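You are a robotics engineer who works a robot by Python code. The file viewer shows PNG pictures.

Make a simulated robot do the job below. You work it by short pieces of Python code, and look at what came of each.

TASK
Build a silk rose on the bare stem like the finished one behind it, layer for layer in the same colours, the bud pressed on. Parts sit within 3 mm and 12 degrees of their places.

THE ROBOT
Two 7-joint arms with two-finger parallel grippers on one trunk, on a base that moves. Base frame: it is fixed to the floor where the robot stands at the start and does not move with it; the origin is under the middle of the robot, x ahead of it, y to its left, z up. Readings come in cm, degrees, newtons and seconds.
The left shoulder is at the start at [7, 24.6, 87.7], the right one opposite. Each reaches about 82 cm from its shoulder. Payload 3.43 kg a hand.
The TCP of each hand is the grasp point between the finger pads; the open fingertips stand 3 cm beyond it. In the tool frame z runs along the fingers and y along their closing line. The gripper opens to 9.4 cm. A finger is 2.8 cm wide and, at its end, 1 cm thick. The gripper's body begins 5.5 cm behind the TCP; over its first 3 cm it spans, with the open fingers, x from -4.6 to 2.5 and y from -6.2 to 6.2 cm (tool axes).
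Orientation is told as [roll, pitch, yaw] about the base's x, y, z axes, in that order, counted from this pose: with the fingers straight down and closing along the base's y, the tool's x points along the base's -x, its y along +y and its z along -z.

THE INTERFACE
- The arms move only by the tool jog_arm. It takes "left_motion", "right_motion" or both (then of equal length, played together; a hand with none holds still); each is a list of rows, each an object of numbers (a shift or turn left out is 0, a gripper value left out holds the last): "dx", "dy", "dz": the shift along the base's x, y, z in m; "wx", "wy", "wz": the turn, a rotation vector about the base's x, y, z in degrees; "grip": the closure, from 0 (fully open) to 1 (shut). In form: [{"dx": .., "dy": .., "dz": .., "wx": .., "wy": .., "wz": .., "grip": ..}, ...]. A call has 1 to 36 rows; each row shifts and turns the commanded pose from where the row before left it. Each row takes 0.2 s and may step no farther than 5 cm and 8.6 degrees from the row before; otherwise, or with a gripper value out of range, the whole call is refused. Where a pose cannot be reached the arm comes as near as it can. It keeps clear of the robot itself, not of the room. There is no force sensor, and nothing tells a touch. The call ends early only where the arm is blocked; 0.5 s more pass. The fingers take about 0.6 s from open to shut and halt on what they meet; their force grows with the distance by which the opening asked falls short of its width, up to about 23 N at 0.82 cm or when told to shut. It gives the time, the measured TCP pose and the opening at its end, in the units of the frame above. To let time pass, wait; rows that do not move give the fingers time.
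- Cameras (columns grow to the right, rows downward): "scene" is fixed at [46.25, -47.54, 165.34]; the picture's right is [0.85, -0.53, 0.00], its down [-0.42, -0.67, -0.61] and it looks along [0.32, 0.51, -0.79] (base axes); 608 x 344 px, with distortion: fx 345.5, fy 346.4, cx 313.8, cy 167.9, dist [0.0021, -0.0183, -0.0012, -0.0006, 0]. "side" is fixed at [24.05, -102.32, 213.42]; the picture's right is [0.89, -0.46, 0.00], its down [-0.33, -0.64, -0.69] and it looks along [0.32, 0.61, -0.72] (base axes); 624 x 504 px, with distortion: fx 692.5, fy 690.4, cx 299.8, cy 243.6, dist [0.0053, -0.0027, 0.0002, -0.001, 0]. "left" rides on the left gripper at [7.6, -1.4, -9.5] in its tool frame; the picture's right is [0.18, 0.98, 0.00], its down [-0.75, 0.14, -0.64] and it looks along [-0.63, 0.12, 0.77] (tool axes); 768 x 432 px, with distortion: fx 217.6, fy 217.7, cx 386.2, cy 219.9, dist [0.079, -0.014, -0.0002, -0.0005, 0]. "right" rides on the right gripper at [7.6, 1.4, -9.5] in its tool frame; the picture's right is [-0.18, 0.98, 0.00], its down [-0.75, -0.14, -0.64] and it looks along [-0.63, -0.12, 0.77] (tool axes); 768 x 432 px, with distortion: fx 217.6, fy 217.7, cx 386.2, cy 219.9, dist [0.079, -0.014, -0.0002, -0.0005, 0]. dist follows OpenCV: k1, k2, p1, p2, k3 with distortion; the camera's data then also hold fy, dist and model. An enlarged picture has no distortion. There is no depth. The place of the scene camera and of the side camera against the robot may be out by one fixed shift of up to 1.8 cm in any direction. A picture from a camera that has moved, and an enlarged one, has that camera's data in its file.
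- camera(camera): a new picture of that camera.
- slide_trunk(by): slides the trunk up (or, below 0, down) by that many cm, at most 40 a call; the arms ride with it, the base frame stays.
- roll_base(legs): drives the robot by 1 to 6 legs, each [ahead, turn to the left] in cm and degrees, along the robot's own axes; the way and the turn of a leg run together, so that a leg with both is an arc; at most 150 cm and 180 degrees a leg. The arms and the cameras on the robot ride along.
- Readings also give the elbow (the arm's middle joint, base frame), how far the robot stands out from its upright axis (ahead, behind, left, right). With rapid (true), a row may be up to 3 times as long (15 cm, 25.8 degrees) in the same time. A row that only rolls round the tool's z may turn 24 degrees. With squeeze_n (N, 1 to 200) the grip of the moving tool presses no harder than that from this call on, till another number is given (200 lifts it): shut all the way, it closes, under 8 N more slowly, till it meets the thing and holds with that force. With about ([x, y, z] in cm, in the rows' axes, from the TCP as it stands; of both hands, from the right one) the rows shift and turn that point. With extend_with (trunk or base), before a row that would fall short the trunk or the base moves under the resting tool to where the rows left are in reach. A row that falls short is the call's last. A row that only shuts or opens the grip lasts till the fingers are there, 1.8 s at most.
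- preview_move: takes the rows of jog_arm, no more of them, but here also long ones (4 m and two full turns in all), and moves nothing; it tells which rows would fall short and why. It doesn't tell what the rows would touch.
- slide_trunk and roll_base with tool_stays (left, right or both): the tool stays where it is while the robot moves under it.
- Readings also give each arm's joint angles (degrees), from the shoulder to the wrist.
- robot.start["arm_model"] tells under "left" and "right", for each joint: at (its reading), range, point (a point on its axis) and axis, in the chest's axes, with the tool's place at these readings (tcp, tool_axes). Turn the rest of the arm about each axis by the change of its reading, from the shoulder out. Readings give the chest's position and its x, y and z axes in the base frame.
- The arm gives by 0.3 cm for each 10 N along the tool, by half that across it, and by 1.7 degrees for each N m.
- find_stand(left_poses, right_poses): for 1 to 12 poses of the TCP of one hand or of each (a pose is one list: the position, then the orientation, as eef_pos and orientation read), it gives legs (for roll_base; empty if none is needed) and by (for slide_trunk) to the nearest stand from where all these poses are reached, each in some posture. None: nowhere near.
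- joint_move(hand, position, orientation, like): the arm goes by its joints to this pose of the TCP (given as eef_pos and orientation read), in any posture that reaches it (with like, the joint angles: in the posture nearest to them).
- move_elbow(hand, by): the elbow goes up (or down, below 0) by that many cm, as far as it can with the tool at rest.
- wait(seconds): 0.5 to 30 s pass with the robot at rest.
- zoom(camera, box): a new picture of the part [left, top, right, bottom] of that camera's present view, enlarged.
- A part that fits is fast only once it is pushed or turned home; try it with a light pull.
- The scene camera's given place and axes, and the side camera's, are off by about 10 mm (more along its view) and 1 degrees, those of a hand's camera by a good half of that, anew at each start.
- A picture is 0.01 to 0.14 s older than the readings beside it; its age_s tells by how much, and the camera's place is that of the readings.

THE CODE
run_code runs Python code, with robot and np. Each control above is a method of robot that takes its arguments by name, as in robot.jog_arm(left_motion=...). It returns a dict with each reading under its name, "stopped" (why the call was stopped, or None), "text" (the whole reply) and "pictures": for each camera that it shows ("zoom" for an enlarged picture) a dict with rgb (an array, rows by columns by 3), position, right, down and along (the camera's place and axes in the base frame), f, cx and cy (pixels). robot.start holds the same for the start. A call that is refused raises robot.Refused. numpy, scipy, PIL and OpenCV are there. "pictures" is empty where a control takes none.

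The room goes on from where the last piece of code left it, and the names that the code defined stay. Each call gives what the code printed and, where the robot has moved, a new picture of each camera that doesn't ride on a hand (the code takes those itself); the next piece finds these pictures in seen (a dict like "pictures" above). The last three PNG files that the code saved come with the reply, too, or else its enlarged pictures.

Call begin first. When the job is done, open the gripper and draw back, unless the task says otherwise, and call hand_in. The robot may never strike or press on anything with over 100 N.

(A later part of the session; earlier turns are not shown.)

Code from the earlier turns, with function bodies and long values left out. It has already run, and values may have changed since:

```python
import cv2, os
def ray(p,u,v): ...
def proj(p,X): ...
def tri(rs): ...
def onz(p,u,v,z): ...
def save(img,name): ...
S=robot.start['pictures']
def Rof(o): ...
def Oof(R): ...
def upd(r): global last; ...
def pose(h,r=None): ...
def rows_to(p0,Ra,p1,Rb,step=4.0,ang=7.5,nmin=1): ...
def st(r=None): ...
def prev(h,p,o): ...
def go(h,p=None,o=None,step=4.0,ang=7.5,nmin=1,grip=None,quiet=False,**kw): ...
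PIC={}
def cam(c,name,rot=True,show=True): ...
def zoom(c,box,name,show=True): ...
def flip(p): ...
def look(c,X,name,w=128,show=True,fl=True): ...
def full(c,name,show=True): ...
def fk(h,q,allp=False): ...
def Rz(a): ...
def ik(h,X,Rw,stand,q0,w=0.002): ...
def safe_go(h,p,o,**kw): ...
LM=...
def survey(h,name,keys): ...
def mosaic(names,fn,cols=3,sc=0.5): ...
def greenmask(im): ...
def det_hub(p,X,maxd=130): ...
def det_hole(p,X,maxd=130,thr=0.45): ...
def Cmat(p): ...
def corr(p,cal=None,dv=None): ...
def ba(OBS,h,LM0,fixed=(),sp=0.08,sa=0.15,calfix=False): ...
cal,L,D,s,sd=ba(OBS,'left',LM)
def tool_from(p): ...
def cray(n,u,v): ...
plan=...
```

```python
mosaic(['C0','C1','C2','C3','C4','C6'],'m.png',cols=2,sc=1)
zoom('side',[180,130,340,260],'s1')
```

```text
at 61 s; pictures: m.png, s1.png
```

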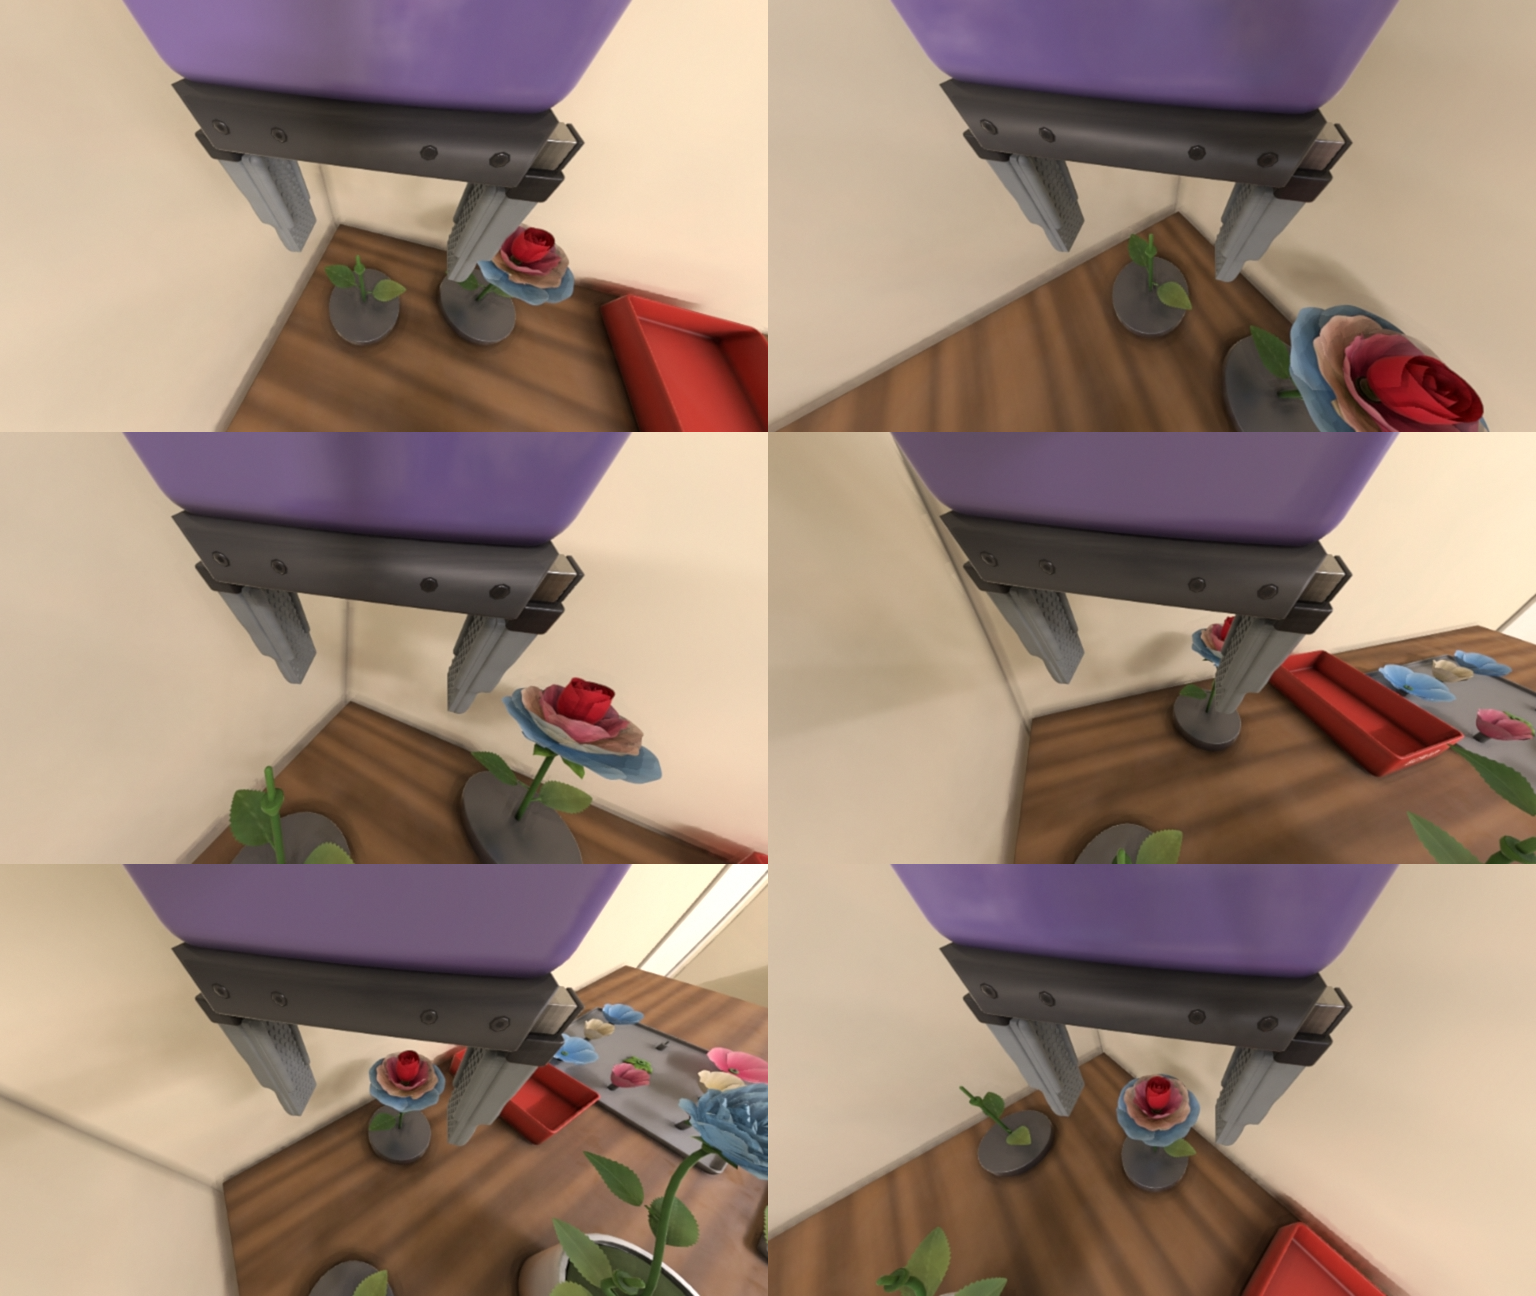

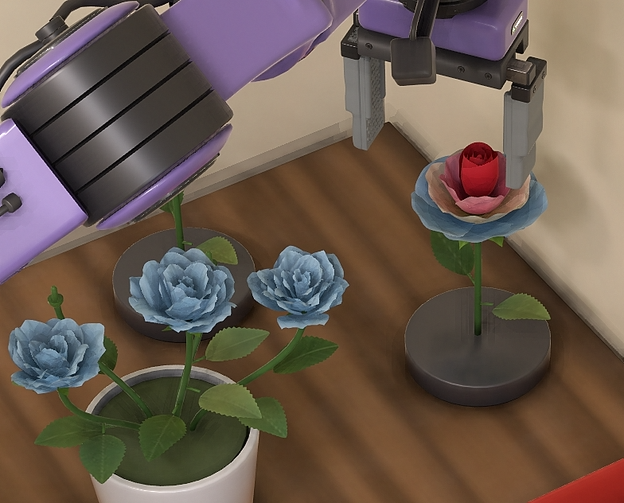

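```python
safe_go('left',[84,12,114],[0,0,20])
safe_go('left',[78,-15,118],[0,0,0])
a=cam('side','side1',show=False)['rgb'];b=S['side']['rgb']
c=cam('scene','scene1',show=False)['rgb'];d=S['scene']['rgb']
f=lambda im,x0,y0,x1,y1,s:cv2.resize(im[y0:y1,x0:x1],None,fx=s,fy=s,interpolation=cv2.INTER_CUBIC)
save(np.hstack([f(b,170,140,340,290,4),f(a,170,140,340,290,4)]),'m.png')
save(np.hstack([f(d,170,70,340,200,4),f(c,170,70,340,200,4)]),'m2.png')
p=corr(PIC['C2']);print('C2 base',onz(p,283,432,80.3))
print(tri([cray('C2',268,336),cray('C6',194,224)]))
```

```text
left [83.85, 12.0, 113.9] [-0.1, 0.0, 19.7] gap 9.39 J [140.8, 19.4, -80.9, 68.6, 68.6, -104.4, 20.7] elb [54.53, -4.44, 132.66]
left [77.83, -14.98, 118.36] [0.1, -0.3, 0.1] gap 9.39 J [141.1, -10.5, -63.3, 76.9, 74.7, -110.9, 31.7] elb [44.43, -15.79, 134.32]
C2 base [75.58 35.58 80.3 ]
(array([74.85, 34.5 , 93.2 ]), [0.08, 0.08])
at 65 s; pictures: scene, side, m.png, m2.png
```

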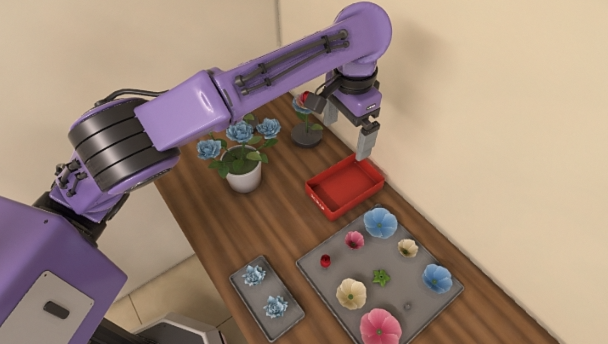

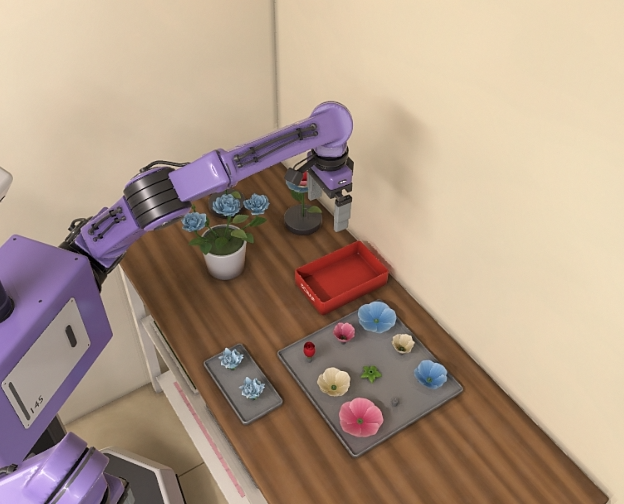

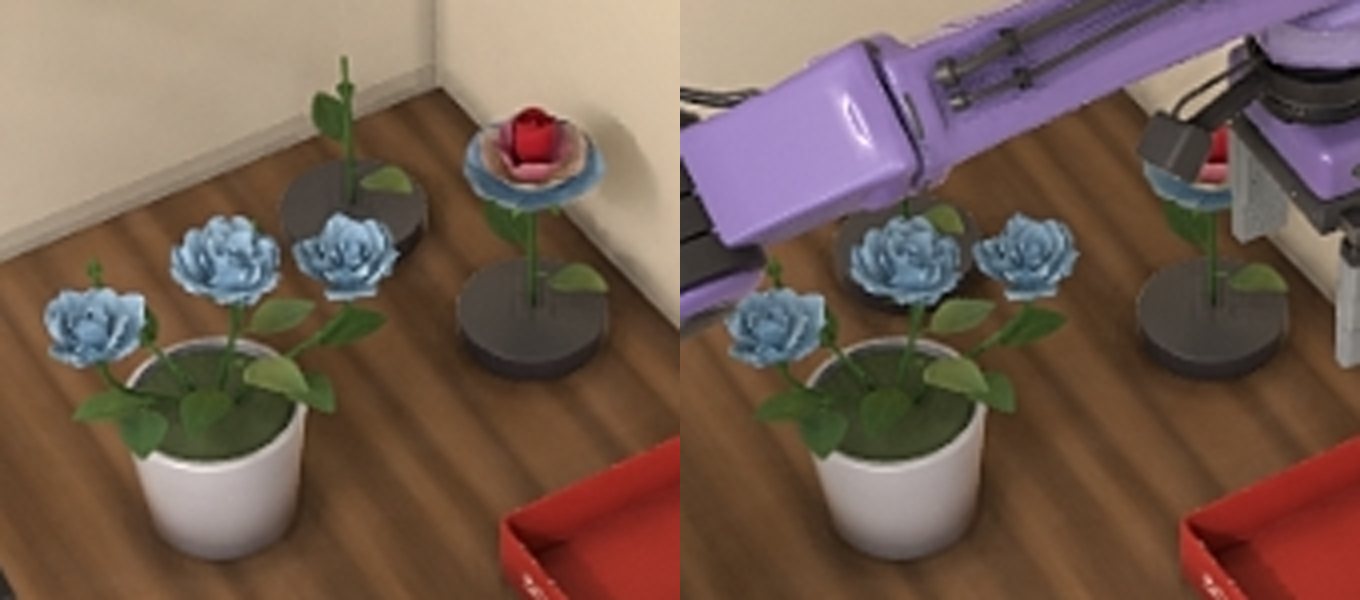

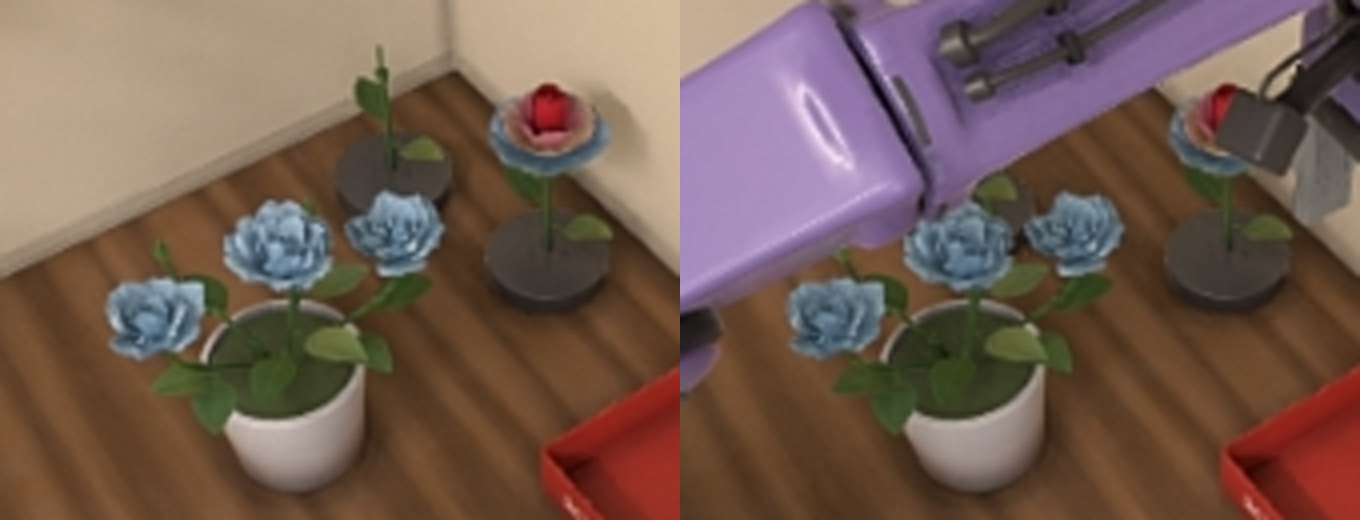

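```python
def projN(p,X):
    d=np.asarray(X,float)-p['position']
    z=d@p['along'];x=d@p['right']/z;y=d@p['down']/z
    if 'dist' in p:
        k1,k2,p1,p2,k3=p['dist'];r2=x*x+y*y;s=1+k1*r2+k2*r2*r2
        x,y=x*s+2*p1*x*y+p2*(r2+2*x*x),y*s+p1*(r2+2*y*y)+2*p2*x*y
    return np.stack([p['f']*x+p['cx'],p.get('fy',p['f'])*y+p['cy']],-1)
def rect(p,c,z,half=5.5,n=330,grid=True):
    # top view: up = +x, left = +y
    s=np.linspace(half,-half,n);Y,X=np.meshgrid(s,s)
    uv=projN(p,np.stack([c[0]+X,c[1]+Y,np.full_like(X,z)],-1)).astype(np.float32)
    im=cv2.remap(p['rgb'],uv[...,0],uv[...,1],cv2.INTER_LINEAR)
    if grid:
        k=(n-1)/2/half
        for r in range(1,int(half)+1): cv2.circle(im,(int(8*(n-1)),int(8*(n-1))),int(r*k*16),(255,255,255) if r%2==0 else (0,0,0),1,cv2.LINE_AA,4)
    return im
DV=dict(D)
def cp(n): return corr(PIC[n],None,DV.get(n.split('_')[0]))
def grid(ims,fn,cols):
    ims=list(ims)
    while len(ims)%cols: ims.append(np.zeros_like(ims[0]))
    save(np.vstack([np.hstack(ims[i:i+cols]) for i in range(0,len(ims),cols)]),fn)
grid([rect(cp(v+'_blue'),LM['blue'],82.0) for v in ['A0','A1','A2','A4','A5','A7','A8','A9','A11','A12','A6','A3']],'m.png',4)
grid([rect(cp(v+'_cream'),LM['cream'],82.4) for v in ['A0','A3','A5','A7','A8','A9','A10','A11']],'m2.png',4)
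grid([rect(cp(v+'_spink'),LM['spink'],82.6,3.3) for v in ['A0','A1','A2','A3','A4','A5','A6','A7','A8','A9','A11','A12']],'m3.png',4)
```

```text
at 65 s; pictures: m.png, m2.png, m3.png
```

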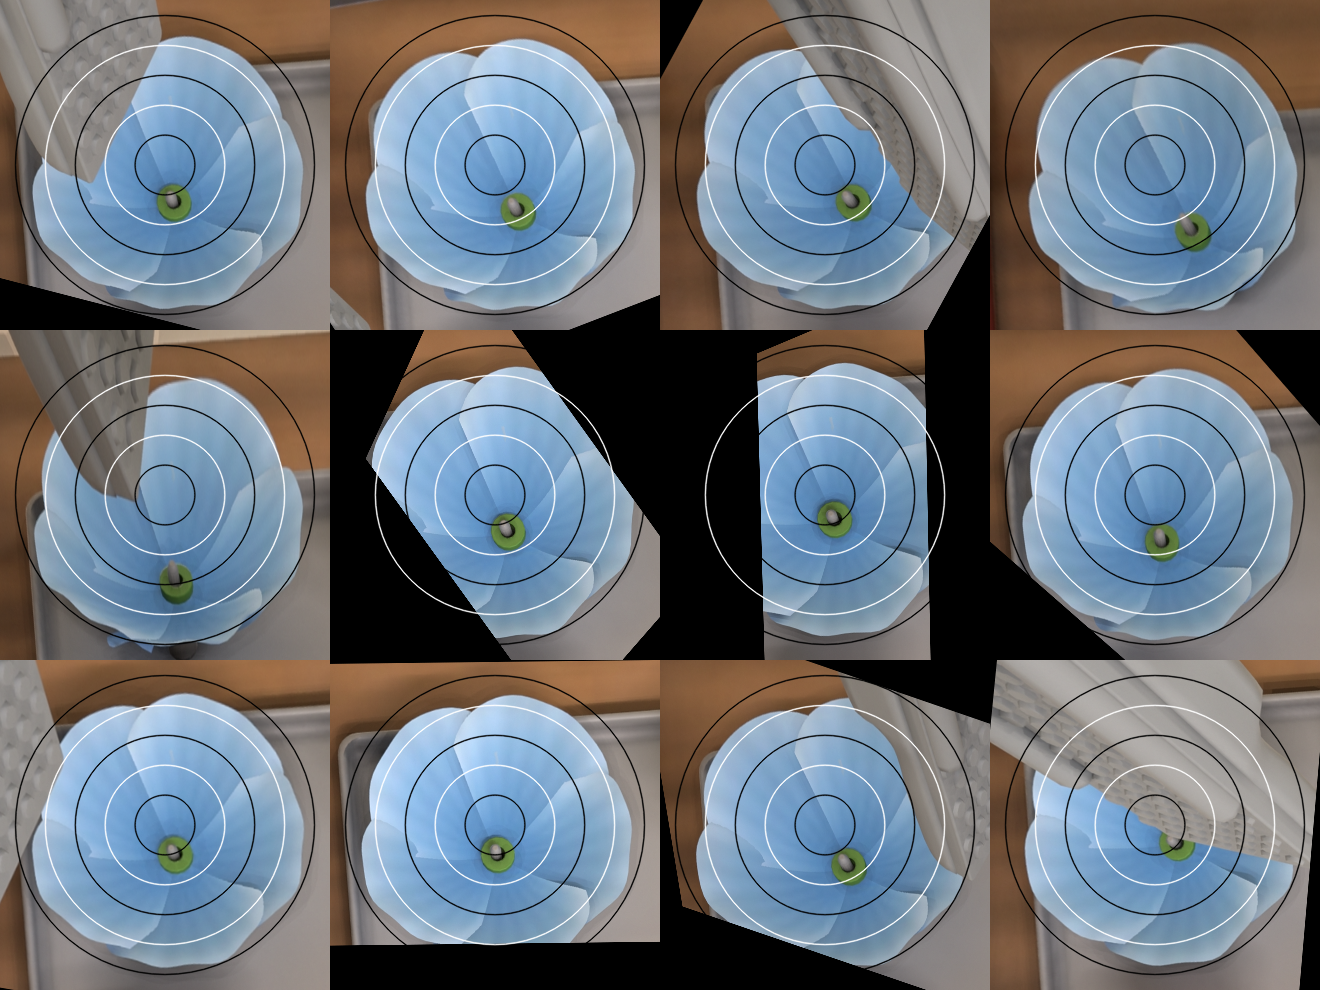

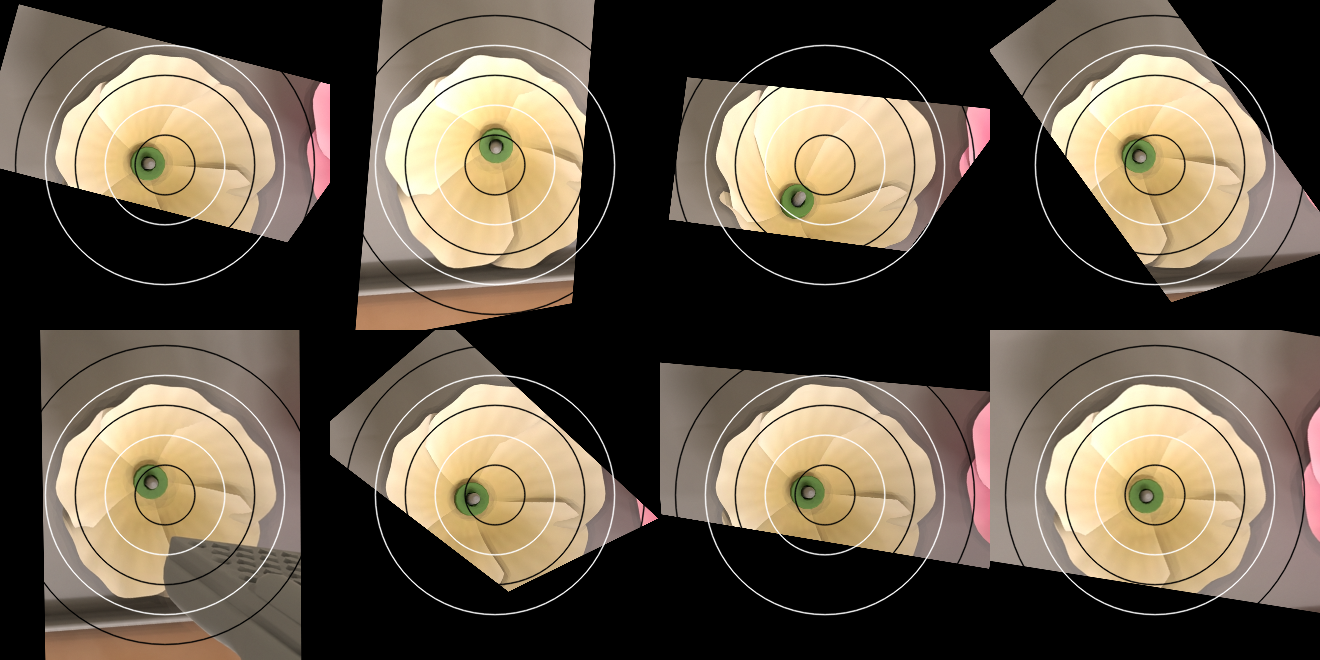

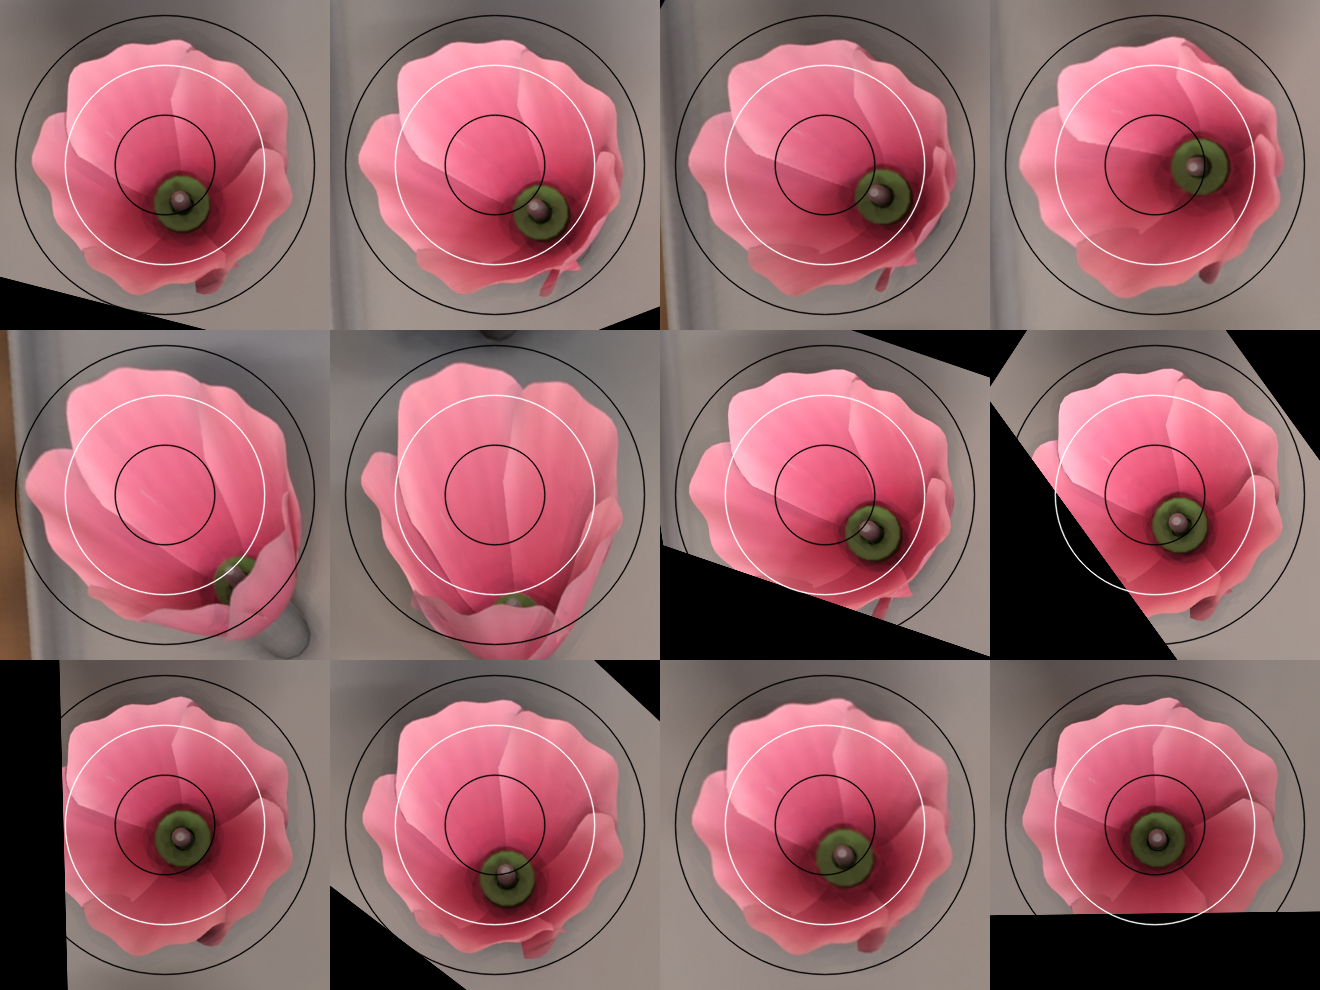

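```python
LM['pin']=np.array([74.85,34.5,92.5])
safe_go('left',[80,12,118],[0,0,30])
safe_go('left',[82,24,110],[0,0,70])
if safe_go('left',[86,24,105],[0,5,100]) is not None:
    full('left','D0');look('left',LM['model'],'D0_model',w=220);look('left',LM['pin'],'D0_pin',show=False)
st()
```

```text
left [80.38, 12.01, 117.7] [-0.4, 0.5, 30.1] gap 9.39 J [145.7, 13.9, -83.9, 73.8, 67.8, -108.3, 31.1] elb [51.69, -5.09, 135.32]
left [81.94, 23.88, 110.16] [0.2, 0.0, 69.7] gap 9.39 J [141.5, 32.4, -90.1, 65.9, 69.8, -100.7, 55.8] elb [57.04, 1.52, 130.87]
left [85.83, 23.9, 104.96] [-0.1, 5.0, 100.4] gap 9.39 J [137.7, 43.1, -84.3, 54.5, 74.5, -101.1, 89.6] elb [59.24, 4.93, 126.61]
left [85.83, 23.9, 104.96] [-0.1, 5.0, 100.4] gap 9.39 J [137.7, 43.1, -84.3, 54.5, 74.5, -101.1, 89.6] elb [59.24, 4.93, 126.61]
right [18.38, -57.92, 118.04] [0.3, 0.2, -50.2] gap 9.39 J [155.5, 52.0, 52.8, 105.4, -7.6, -123.1, 86.4] elb [-13.74, -52.1, 129.58]
t 70.2 base [10.66, -9.69, -49.9] out [47.3, 27.2, 85.7, 53.9] chest [10.66, -9.65, 112.58] stopped None
at 70 s; pictures: scene, side, D0.png, D0_model.png
```

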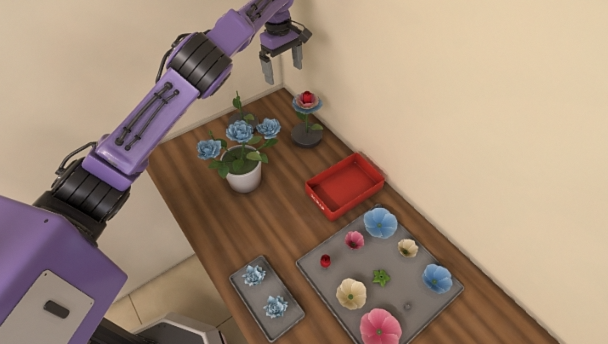

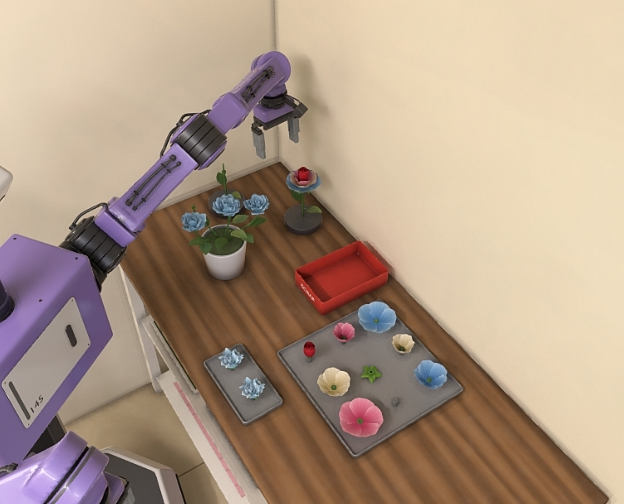

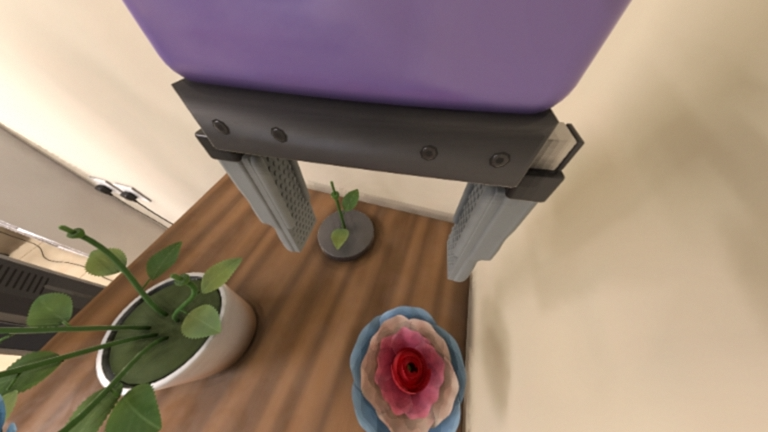

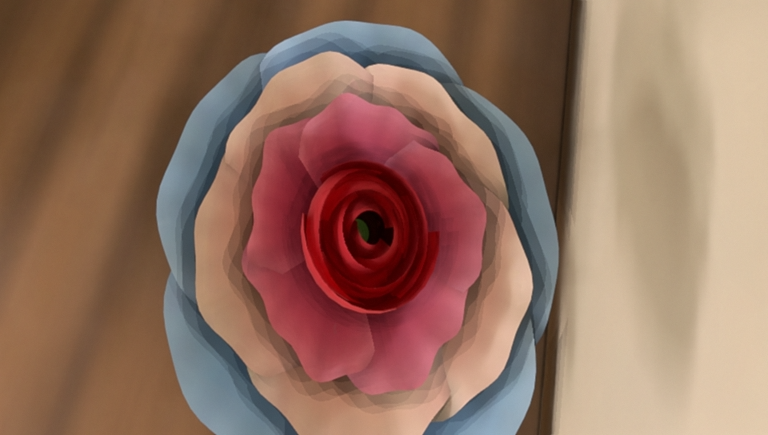

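```python
safe_go('left',[80,29,108],[0,0,60])
plan=[([74,33,102],[0,0,60]),([74,33,101],[0,0,20]),([72,33,102],[0,-20,10]),([75,32,102],[0,0,-30])]
for i,(p_,o_) in enumerate(plan):
    n='E%d'%i
    if safe_go('left',p_,o_) is not None:
        full('left',n,show=False);look('left',LM['pin'],n+'_pin',show=False);look('left',[90.5,18.4,92],n+'_model',w=128,show=False)
mosaic(['E%d_pin'%i for i in range(4)]+['D0_pin','E3'],'m.png',cols=2,sc=1)
mosaic(['E%d_model'%i for i in range(4)],'m2.png',cols=2,sc=1)
```

```text
left [80.21, 29.27, 108.02] [0.1, -0.1, 59.8] gap 9.39 J [143.7, 38.5, -94.0, 64.7, 68.9, -97.8, 38.9] elb [57.4, 4.35, 129.66]
left [73.94, 32.69, 102.03] [0.0, -0.1, 59.8] gap 9.39 J [142.1, 38.9, -96.8, 80.1, 69.4, -85.4, 20.6] elb [57.79, 4.56, 129.15]
left [74.01, 33.18, 100.9] [0.0, 0.0, 20.5] gap 9.39 J [144.7, 40.1, -95.7, 79.5, 65.6, -82.7, -18.5] elb [57.35, 5.47, 129.27]
left [72.07, 33.07, 102.03] [0.3, -19.8, 9.7] gap 9.39 J [152.9, 30.0, -100.1, 99.8, 75.2, -61.6, -55.7] elb [53.9, 3.83, 134.2]
left [74.89, 32.05, 102.05] [-0.4, 0.0, -29.8] gap 9.39 J [149.1, 38.5, -93.9, 78.7, 59.5, -82.1, -64.3] elb [56.47, 5.95, 130.37]
at 78 s; pictures: scene, side, m.png, m2.png
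```

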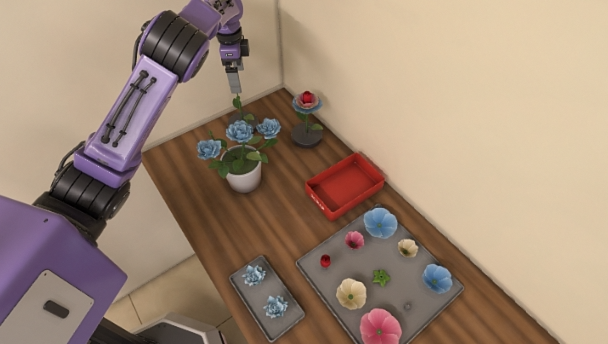

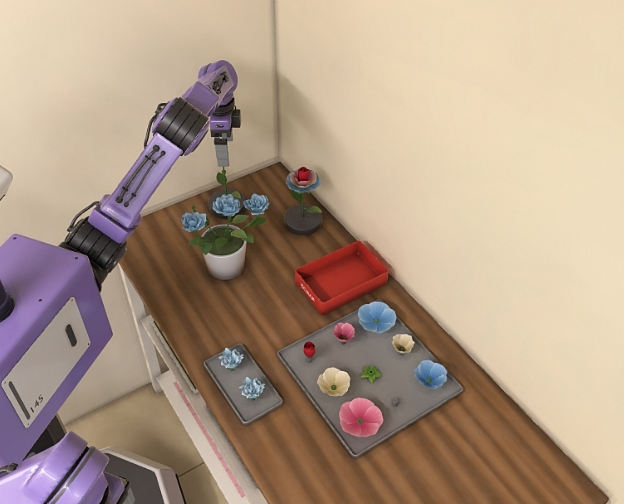

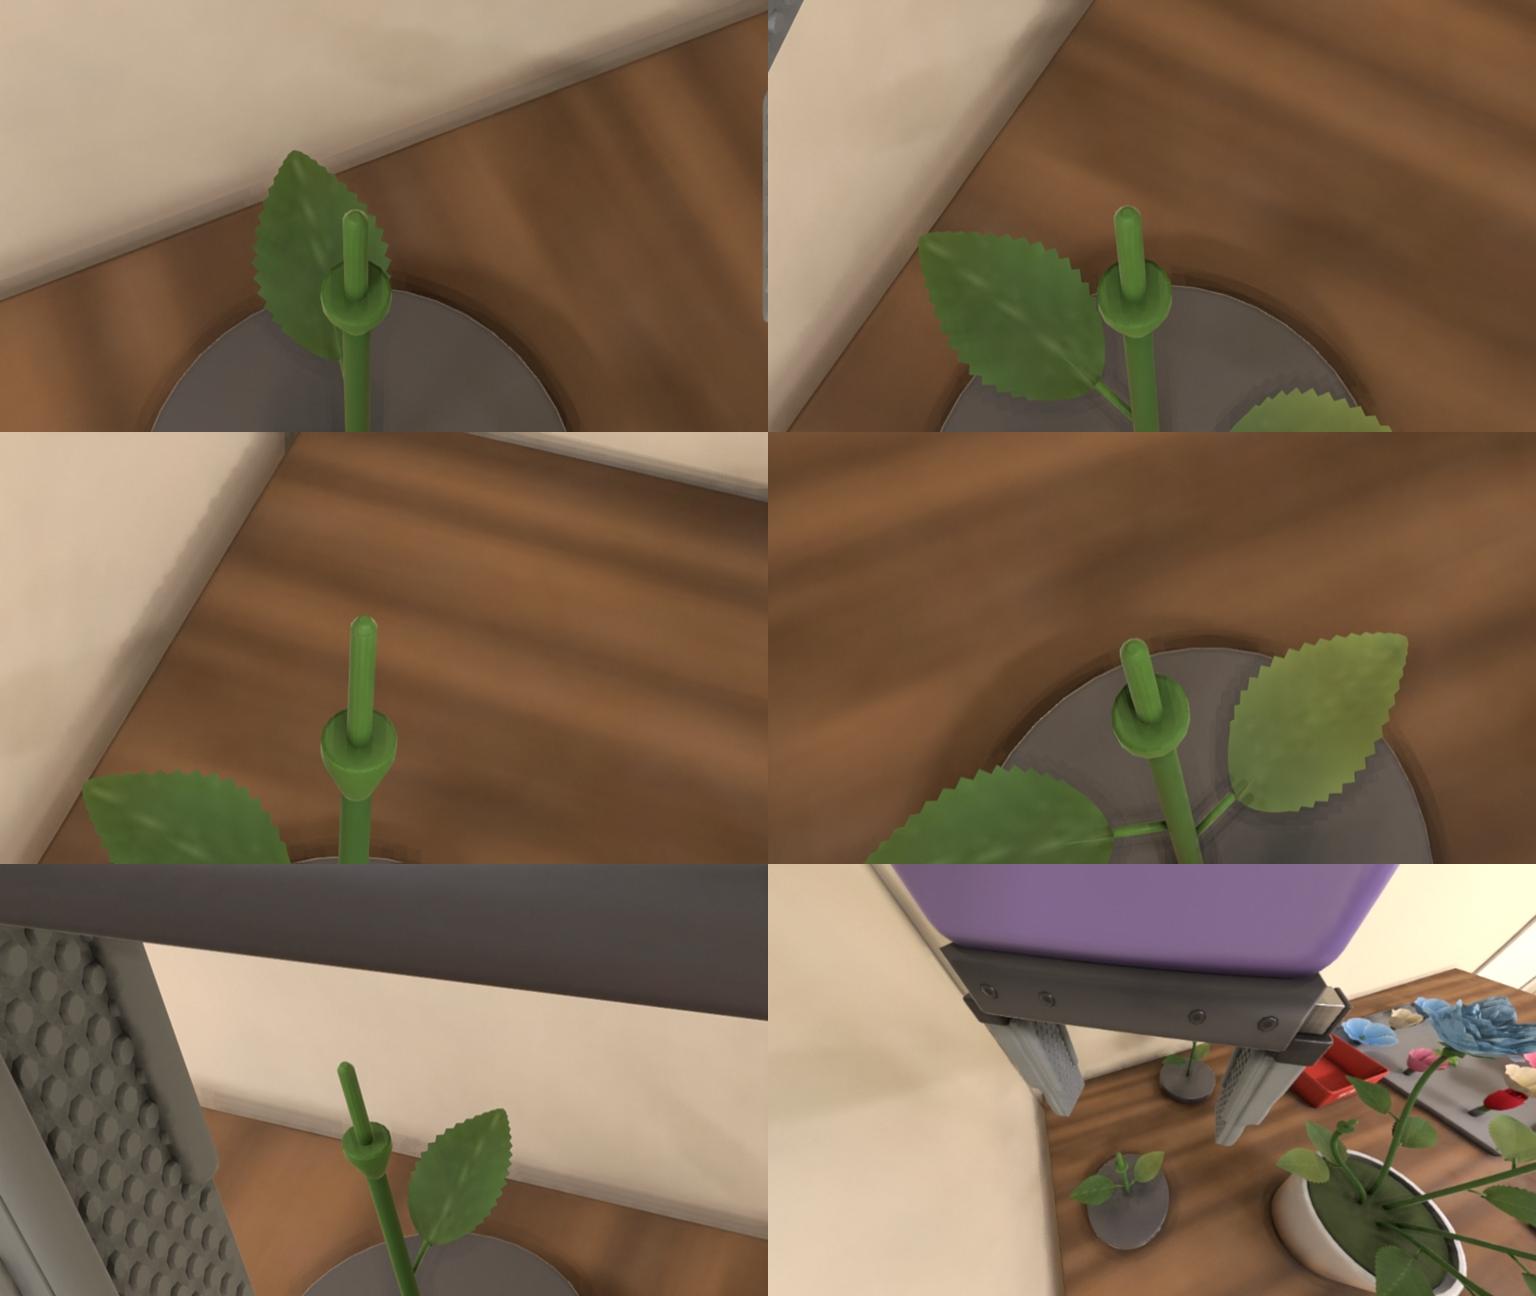

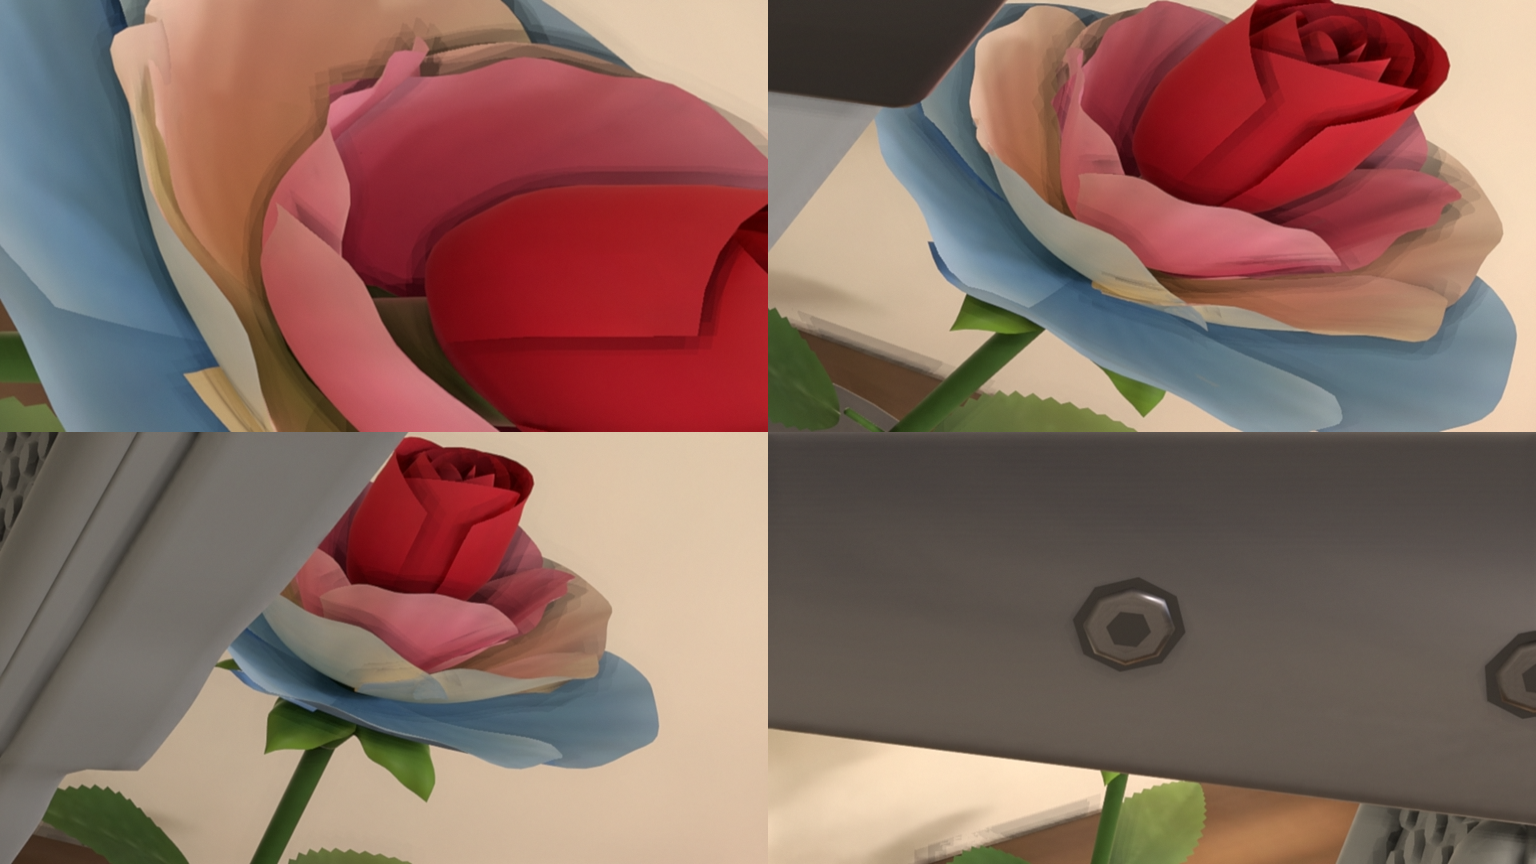

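```python
def T3(lbl,obs):
    X,e=tri([ray(cp(n),u,v) for n,u,v in obs]);print(lbl,X,e);return X
cap=T3('pin cap',[('E0_pin',355.5,222),('E1_pin',359.5,219),('E2_pin',364,197),('E3_pin',366,221),('D0_pin',346.5,207)])
knob=T3('knob top',[('E0_pin',356,293),('E1_pin',366,291),('E2_pin',359.5,308),('E3_pin',382,279),('D0_pin',366,276)])
lf=T3('leaf tip',[('E0_pin',294,151),('E1_pin',151,236),('E2_pin',84,352),('D0_pin',506,245)])
print('leaf az',np.degrees(np.arctan2(*(lf-cap)[1::-1])))
lf0=T3('leaf tip before',[('C0_pin',166,278),('C1_pin',256,206),('B1z',167,200)])
cap0=T3('cap before',[('C0_pin',363.5,221),('C1_pin',370,218)])
print('leaf az before',np.degrees(np.arctan2(*(lf0-cap0)[1::-1])))
mb=T3('model bud top',[('D0_model',371,229),('C6_model',372,147),('C4_model',379,154)])
mlf=T3('model leaf',[('L1z',319,274),('B1z',443,203),('C2',472,321)])
print('model leaf az',np.degrees(np.arctan2(*(mlf-mb)[1::-1])))
s1=T3('sepal1',[('E2_model',265,320),('E1_model',183,329),('C2_model',162,407)])
s2=T3('sepal2',[('E2_model',427,369),('E1_model',378,416)])
for s_ in (s1,s2): print(np.degrees(np.arctan2(*(s_-mb)[1::-1])),np.linalg.norm((s_-mb)[:2]))
grid([rect(cp(v+'_calyx'),LM['calyx'],77.9,3.3) for v in ['A0','A1','A2','A3','A4','A5','A6','A7','A8','A10','A11','A12']],'m3.png',4)
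grid([rect(cp('D0_model'),mb,94,5.5,660,False),rect(cp('C6_model'),mb,94,5.5,660,False)],'m.png',2)
```

```text
pin cap [74.69 34.26 93.52] [0.07, 0.02, 0.05, 0.1, 0.03]
knob top [74.68 34.25 91.09] [0.08, 0.02, 0.03, 0.09, 0.05]
leaf tip [75.19 39.99 86.32] [0.09, 0.04, 0.02, 0.07]
leaf az 84.94258496868089
leaf tip before [84.61 39.56 85.84] [0.04, 0.16, 0.2]
cap before [84.17 33.73 93.37] [0.07, 0.07]
leaf az before 85.68566306404534
model bud top [90.46 18.5  96.94] [0.11, 0.17, 0.07]
model leaf [89.26 24.14 87.02] [0.08, 0.03, 0.05]
model leaf az 101.95454094816544
sepal1 [88.11 20.31 90.9 ] [0.01, 0.02, 0.01]
sepal2 [88.05 17.25 90.76] [0.02, 0.02]
142.37747408934453 2.961217817156468
-152.57026214113617 2.711064252998921
at 78 s; pictures: m3.png, m.png
```

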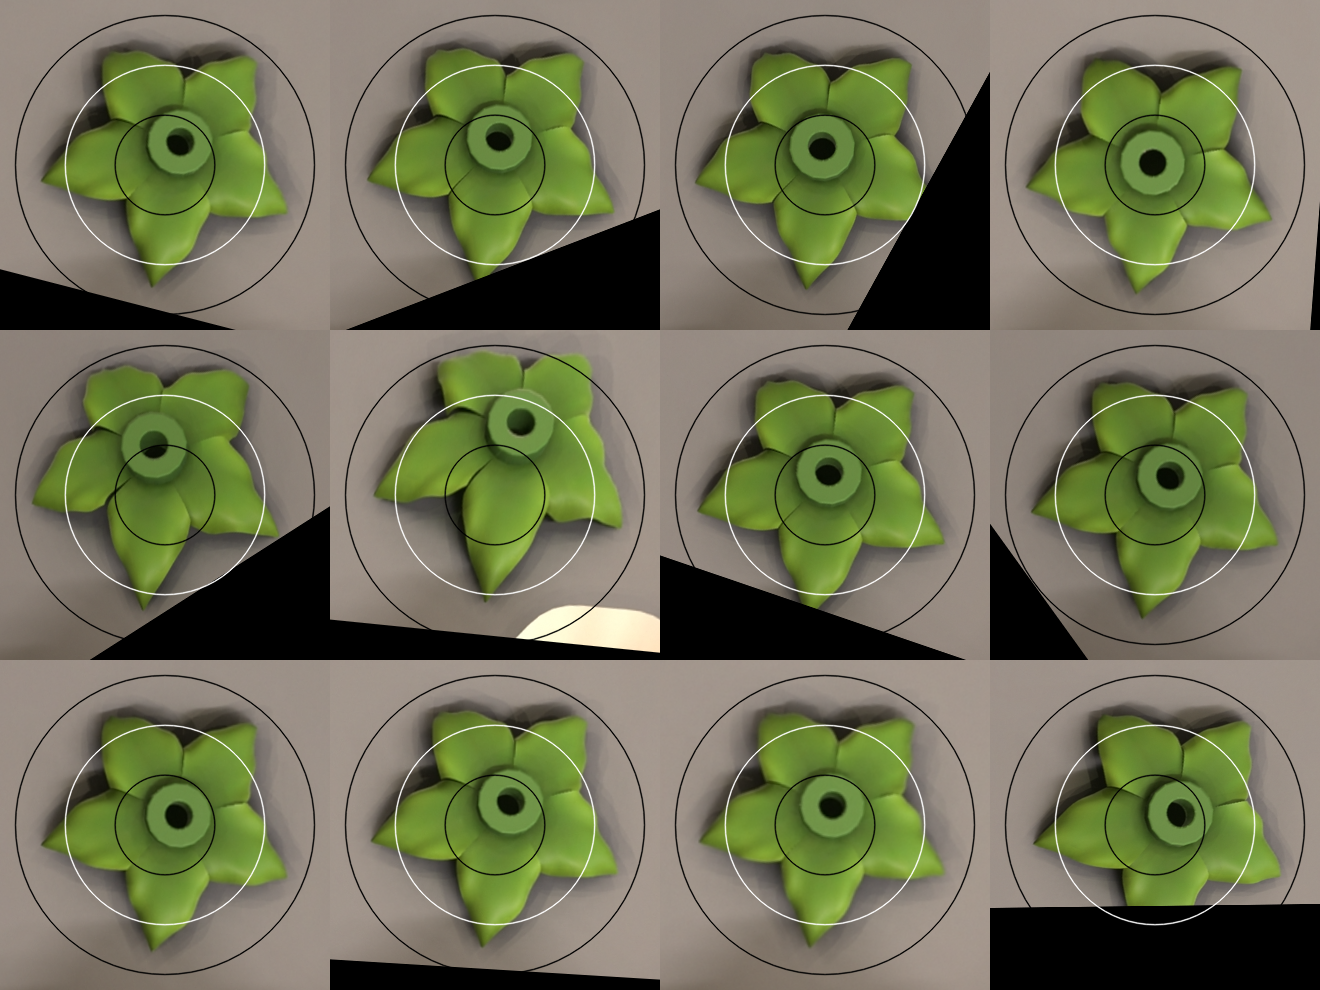

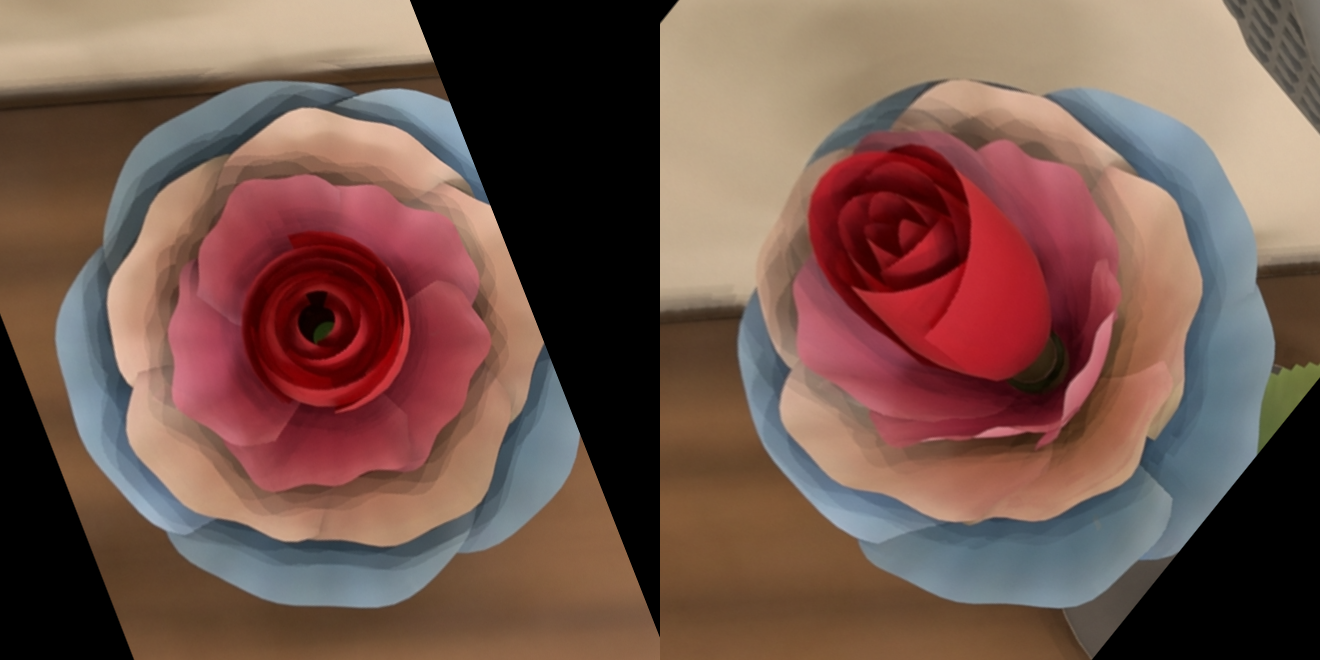

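```python
PIN=cap.copy();LM['pin']=PIN
safe_go('left',[76,28,114],[0,0,0])
safe_go('left',[78,-10,116],[0,0,0])
safe_go('left',[78,-28,98],[0,0,-20])
if safe_go('left',[80,-31,88.5],[0,-35,-55]) is not None:
    full('left','F0');look('left',LM['calyx'],'F0_calyx');look('left',LM['bud'],'F0_bud',show=False);look('left',[80.1,-40.7,79],'F0_peg')
```

```text
left [75.93, 28.05, 113.95] [0.2, -0.2, 0.0] gap 9.39 J [150.8, 28.5, -97.8, 72.9, 64.0, -100.8, -21.0] elb [53.87, 2.5, 133.89]
left [78.19, -9.92, 115.7] [0.1, -0.1, 0.0] gap 9.39 J [138.3, -10.2, -69.3, 84.0, 75.7, -106.6, 20.0] elb [45.09, -15.81, 133.85]
left [77.79, -28.0, 98.13] [-0.2, 0.1, -20.3] gap 9.39 J [123.3, -13.9, -46.8, 76.7, 72.1, -83.3, 11.4] elb [46.27, -21.44, 126.81]
left [79.96, -31.12, 88.56] [0.3, -35.1, -54.9] gap 9.39 J [129.7, 5.8, -20.5, 94.9, 95.4, -26.0, -93.6] elb [52.45, -14.89, 128.82]
at 86 s; pictures: scene, side, F0.png, F0_calyx.png, F0_peg.png
```

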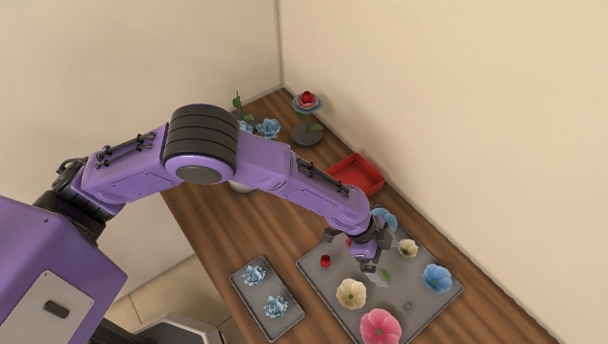

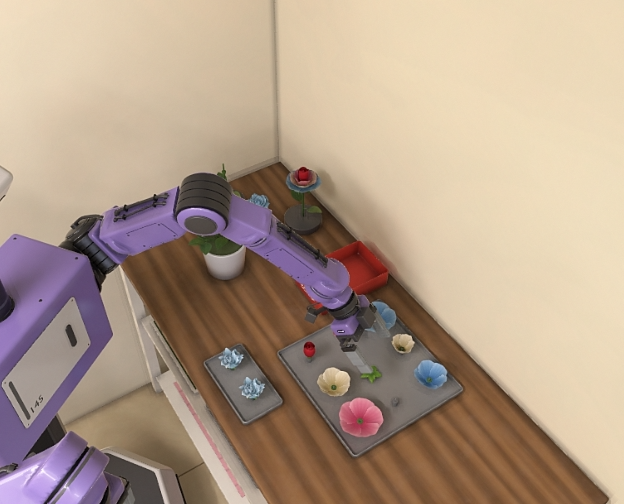

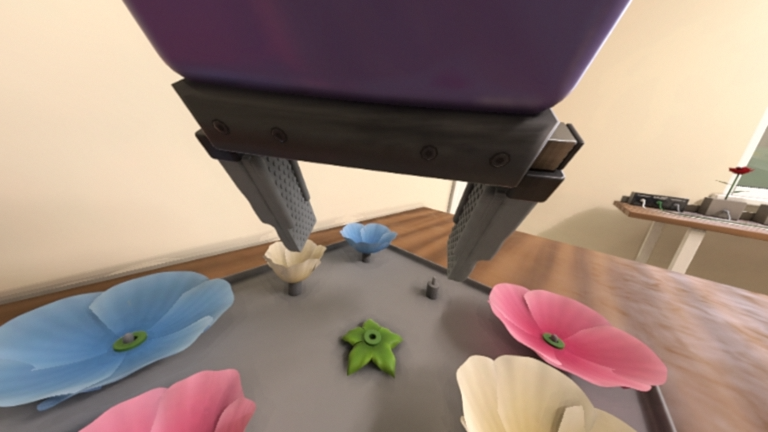

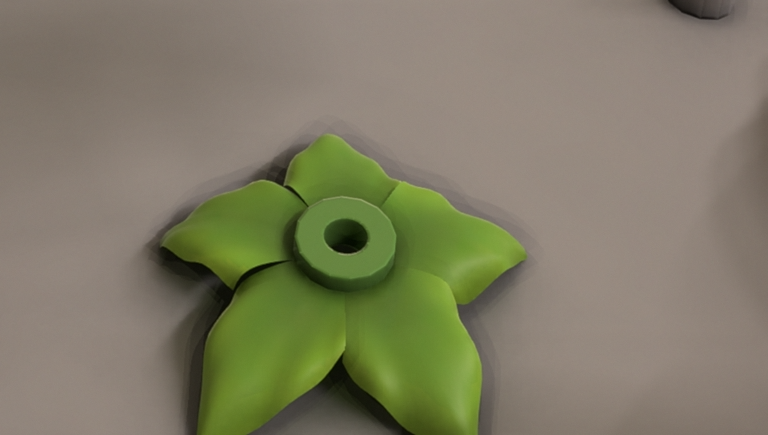

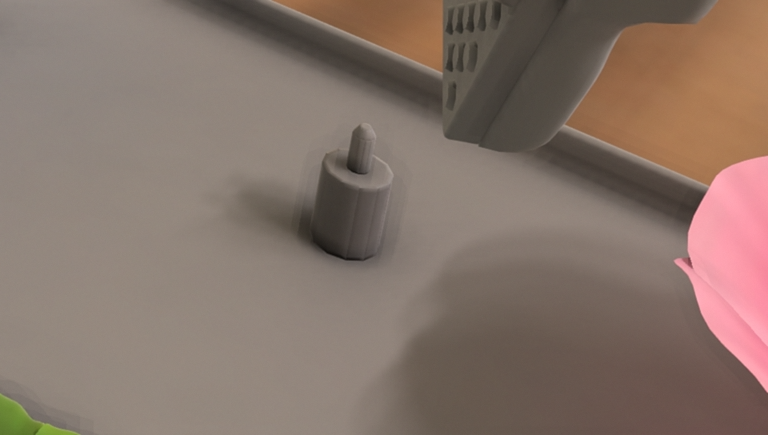

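```python
look('left',[80.26,-32.5,78.3],'F0_calyx2',w=150,show=False)
safe_go('left',[80,-28,100],[0,-10,-30])
safe_go('left',[84,-22,112],[0,0,-10])
print(prev('right',[45,-40,110],[0,-20,10]))
safe_go('right',[45,-40,110],[0,-20,10])
if safe_go('right',[55,-24,92],[0,-45,55]) is not None:
    full('right','G0');look('right',[90.5,18.4,92],'G0_model',w=100);look('right',PIN,'G0_pin',w=128)
st()
```

```text
left [80.33, -28.13, 99.88] [-0.2, -10.1, -29.8] gap 9.39 J [129.5, -11.5, -41.9, 80.7, 64.5, -68.4, -4.5] elb [46.44, -19.88, 129.34]
left [84.22, -21.81, 112.13] [-0.2, 0.0, -10.0] gap 9.39 J [133.4, 3.9, -45.1, 56.3, 61.6, -103.7, 33.8] elb [51.69, -13.64, 130.91]
every row is in reach
right [45.03, -39.93, 110.05] [-0.1, -19.6, 10.1] gap 9.39 J [121.9, 17.4, 81.0, 95.9, -41.6, -82.3, 40.1] elb [7.5, -53.42, 127.46]
right [54.99, -24.11, 92.01] [-0.1, -45.2, 55.1] gap 9.39 J [79.4, -1.4, 88.7, 80.1, -63.3, -54.4, -18.4] elb [17.42, -50.29, 107.26]
left [84.21, -21.8, 112.1] [-0.2, 0.0, -10.0] gap 9.39 J [132.7, 3.1, -46.6, 56.5, 63.4, -103.9, 33.1] elb [51.09, -14.1, 131.01]
right [54.99, -24.11, 92.01] [-0.1, -45.2, 55.1] gap 9.39 J [79.4, -1.4, 88.7, 80.1, -63.3, -54.4, -18.4] elb [17.42, -50.29, 107.26]
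t 93.8 base [10.66, -9.69, -49.9] out [61.5, 27.2, 54.3, 30.9] chest [10.72, -9.61, 112.88] stopped None
at 94 s; pictures: scene, side, G0.png, G0_model.png, G0_pin.png
```

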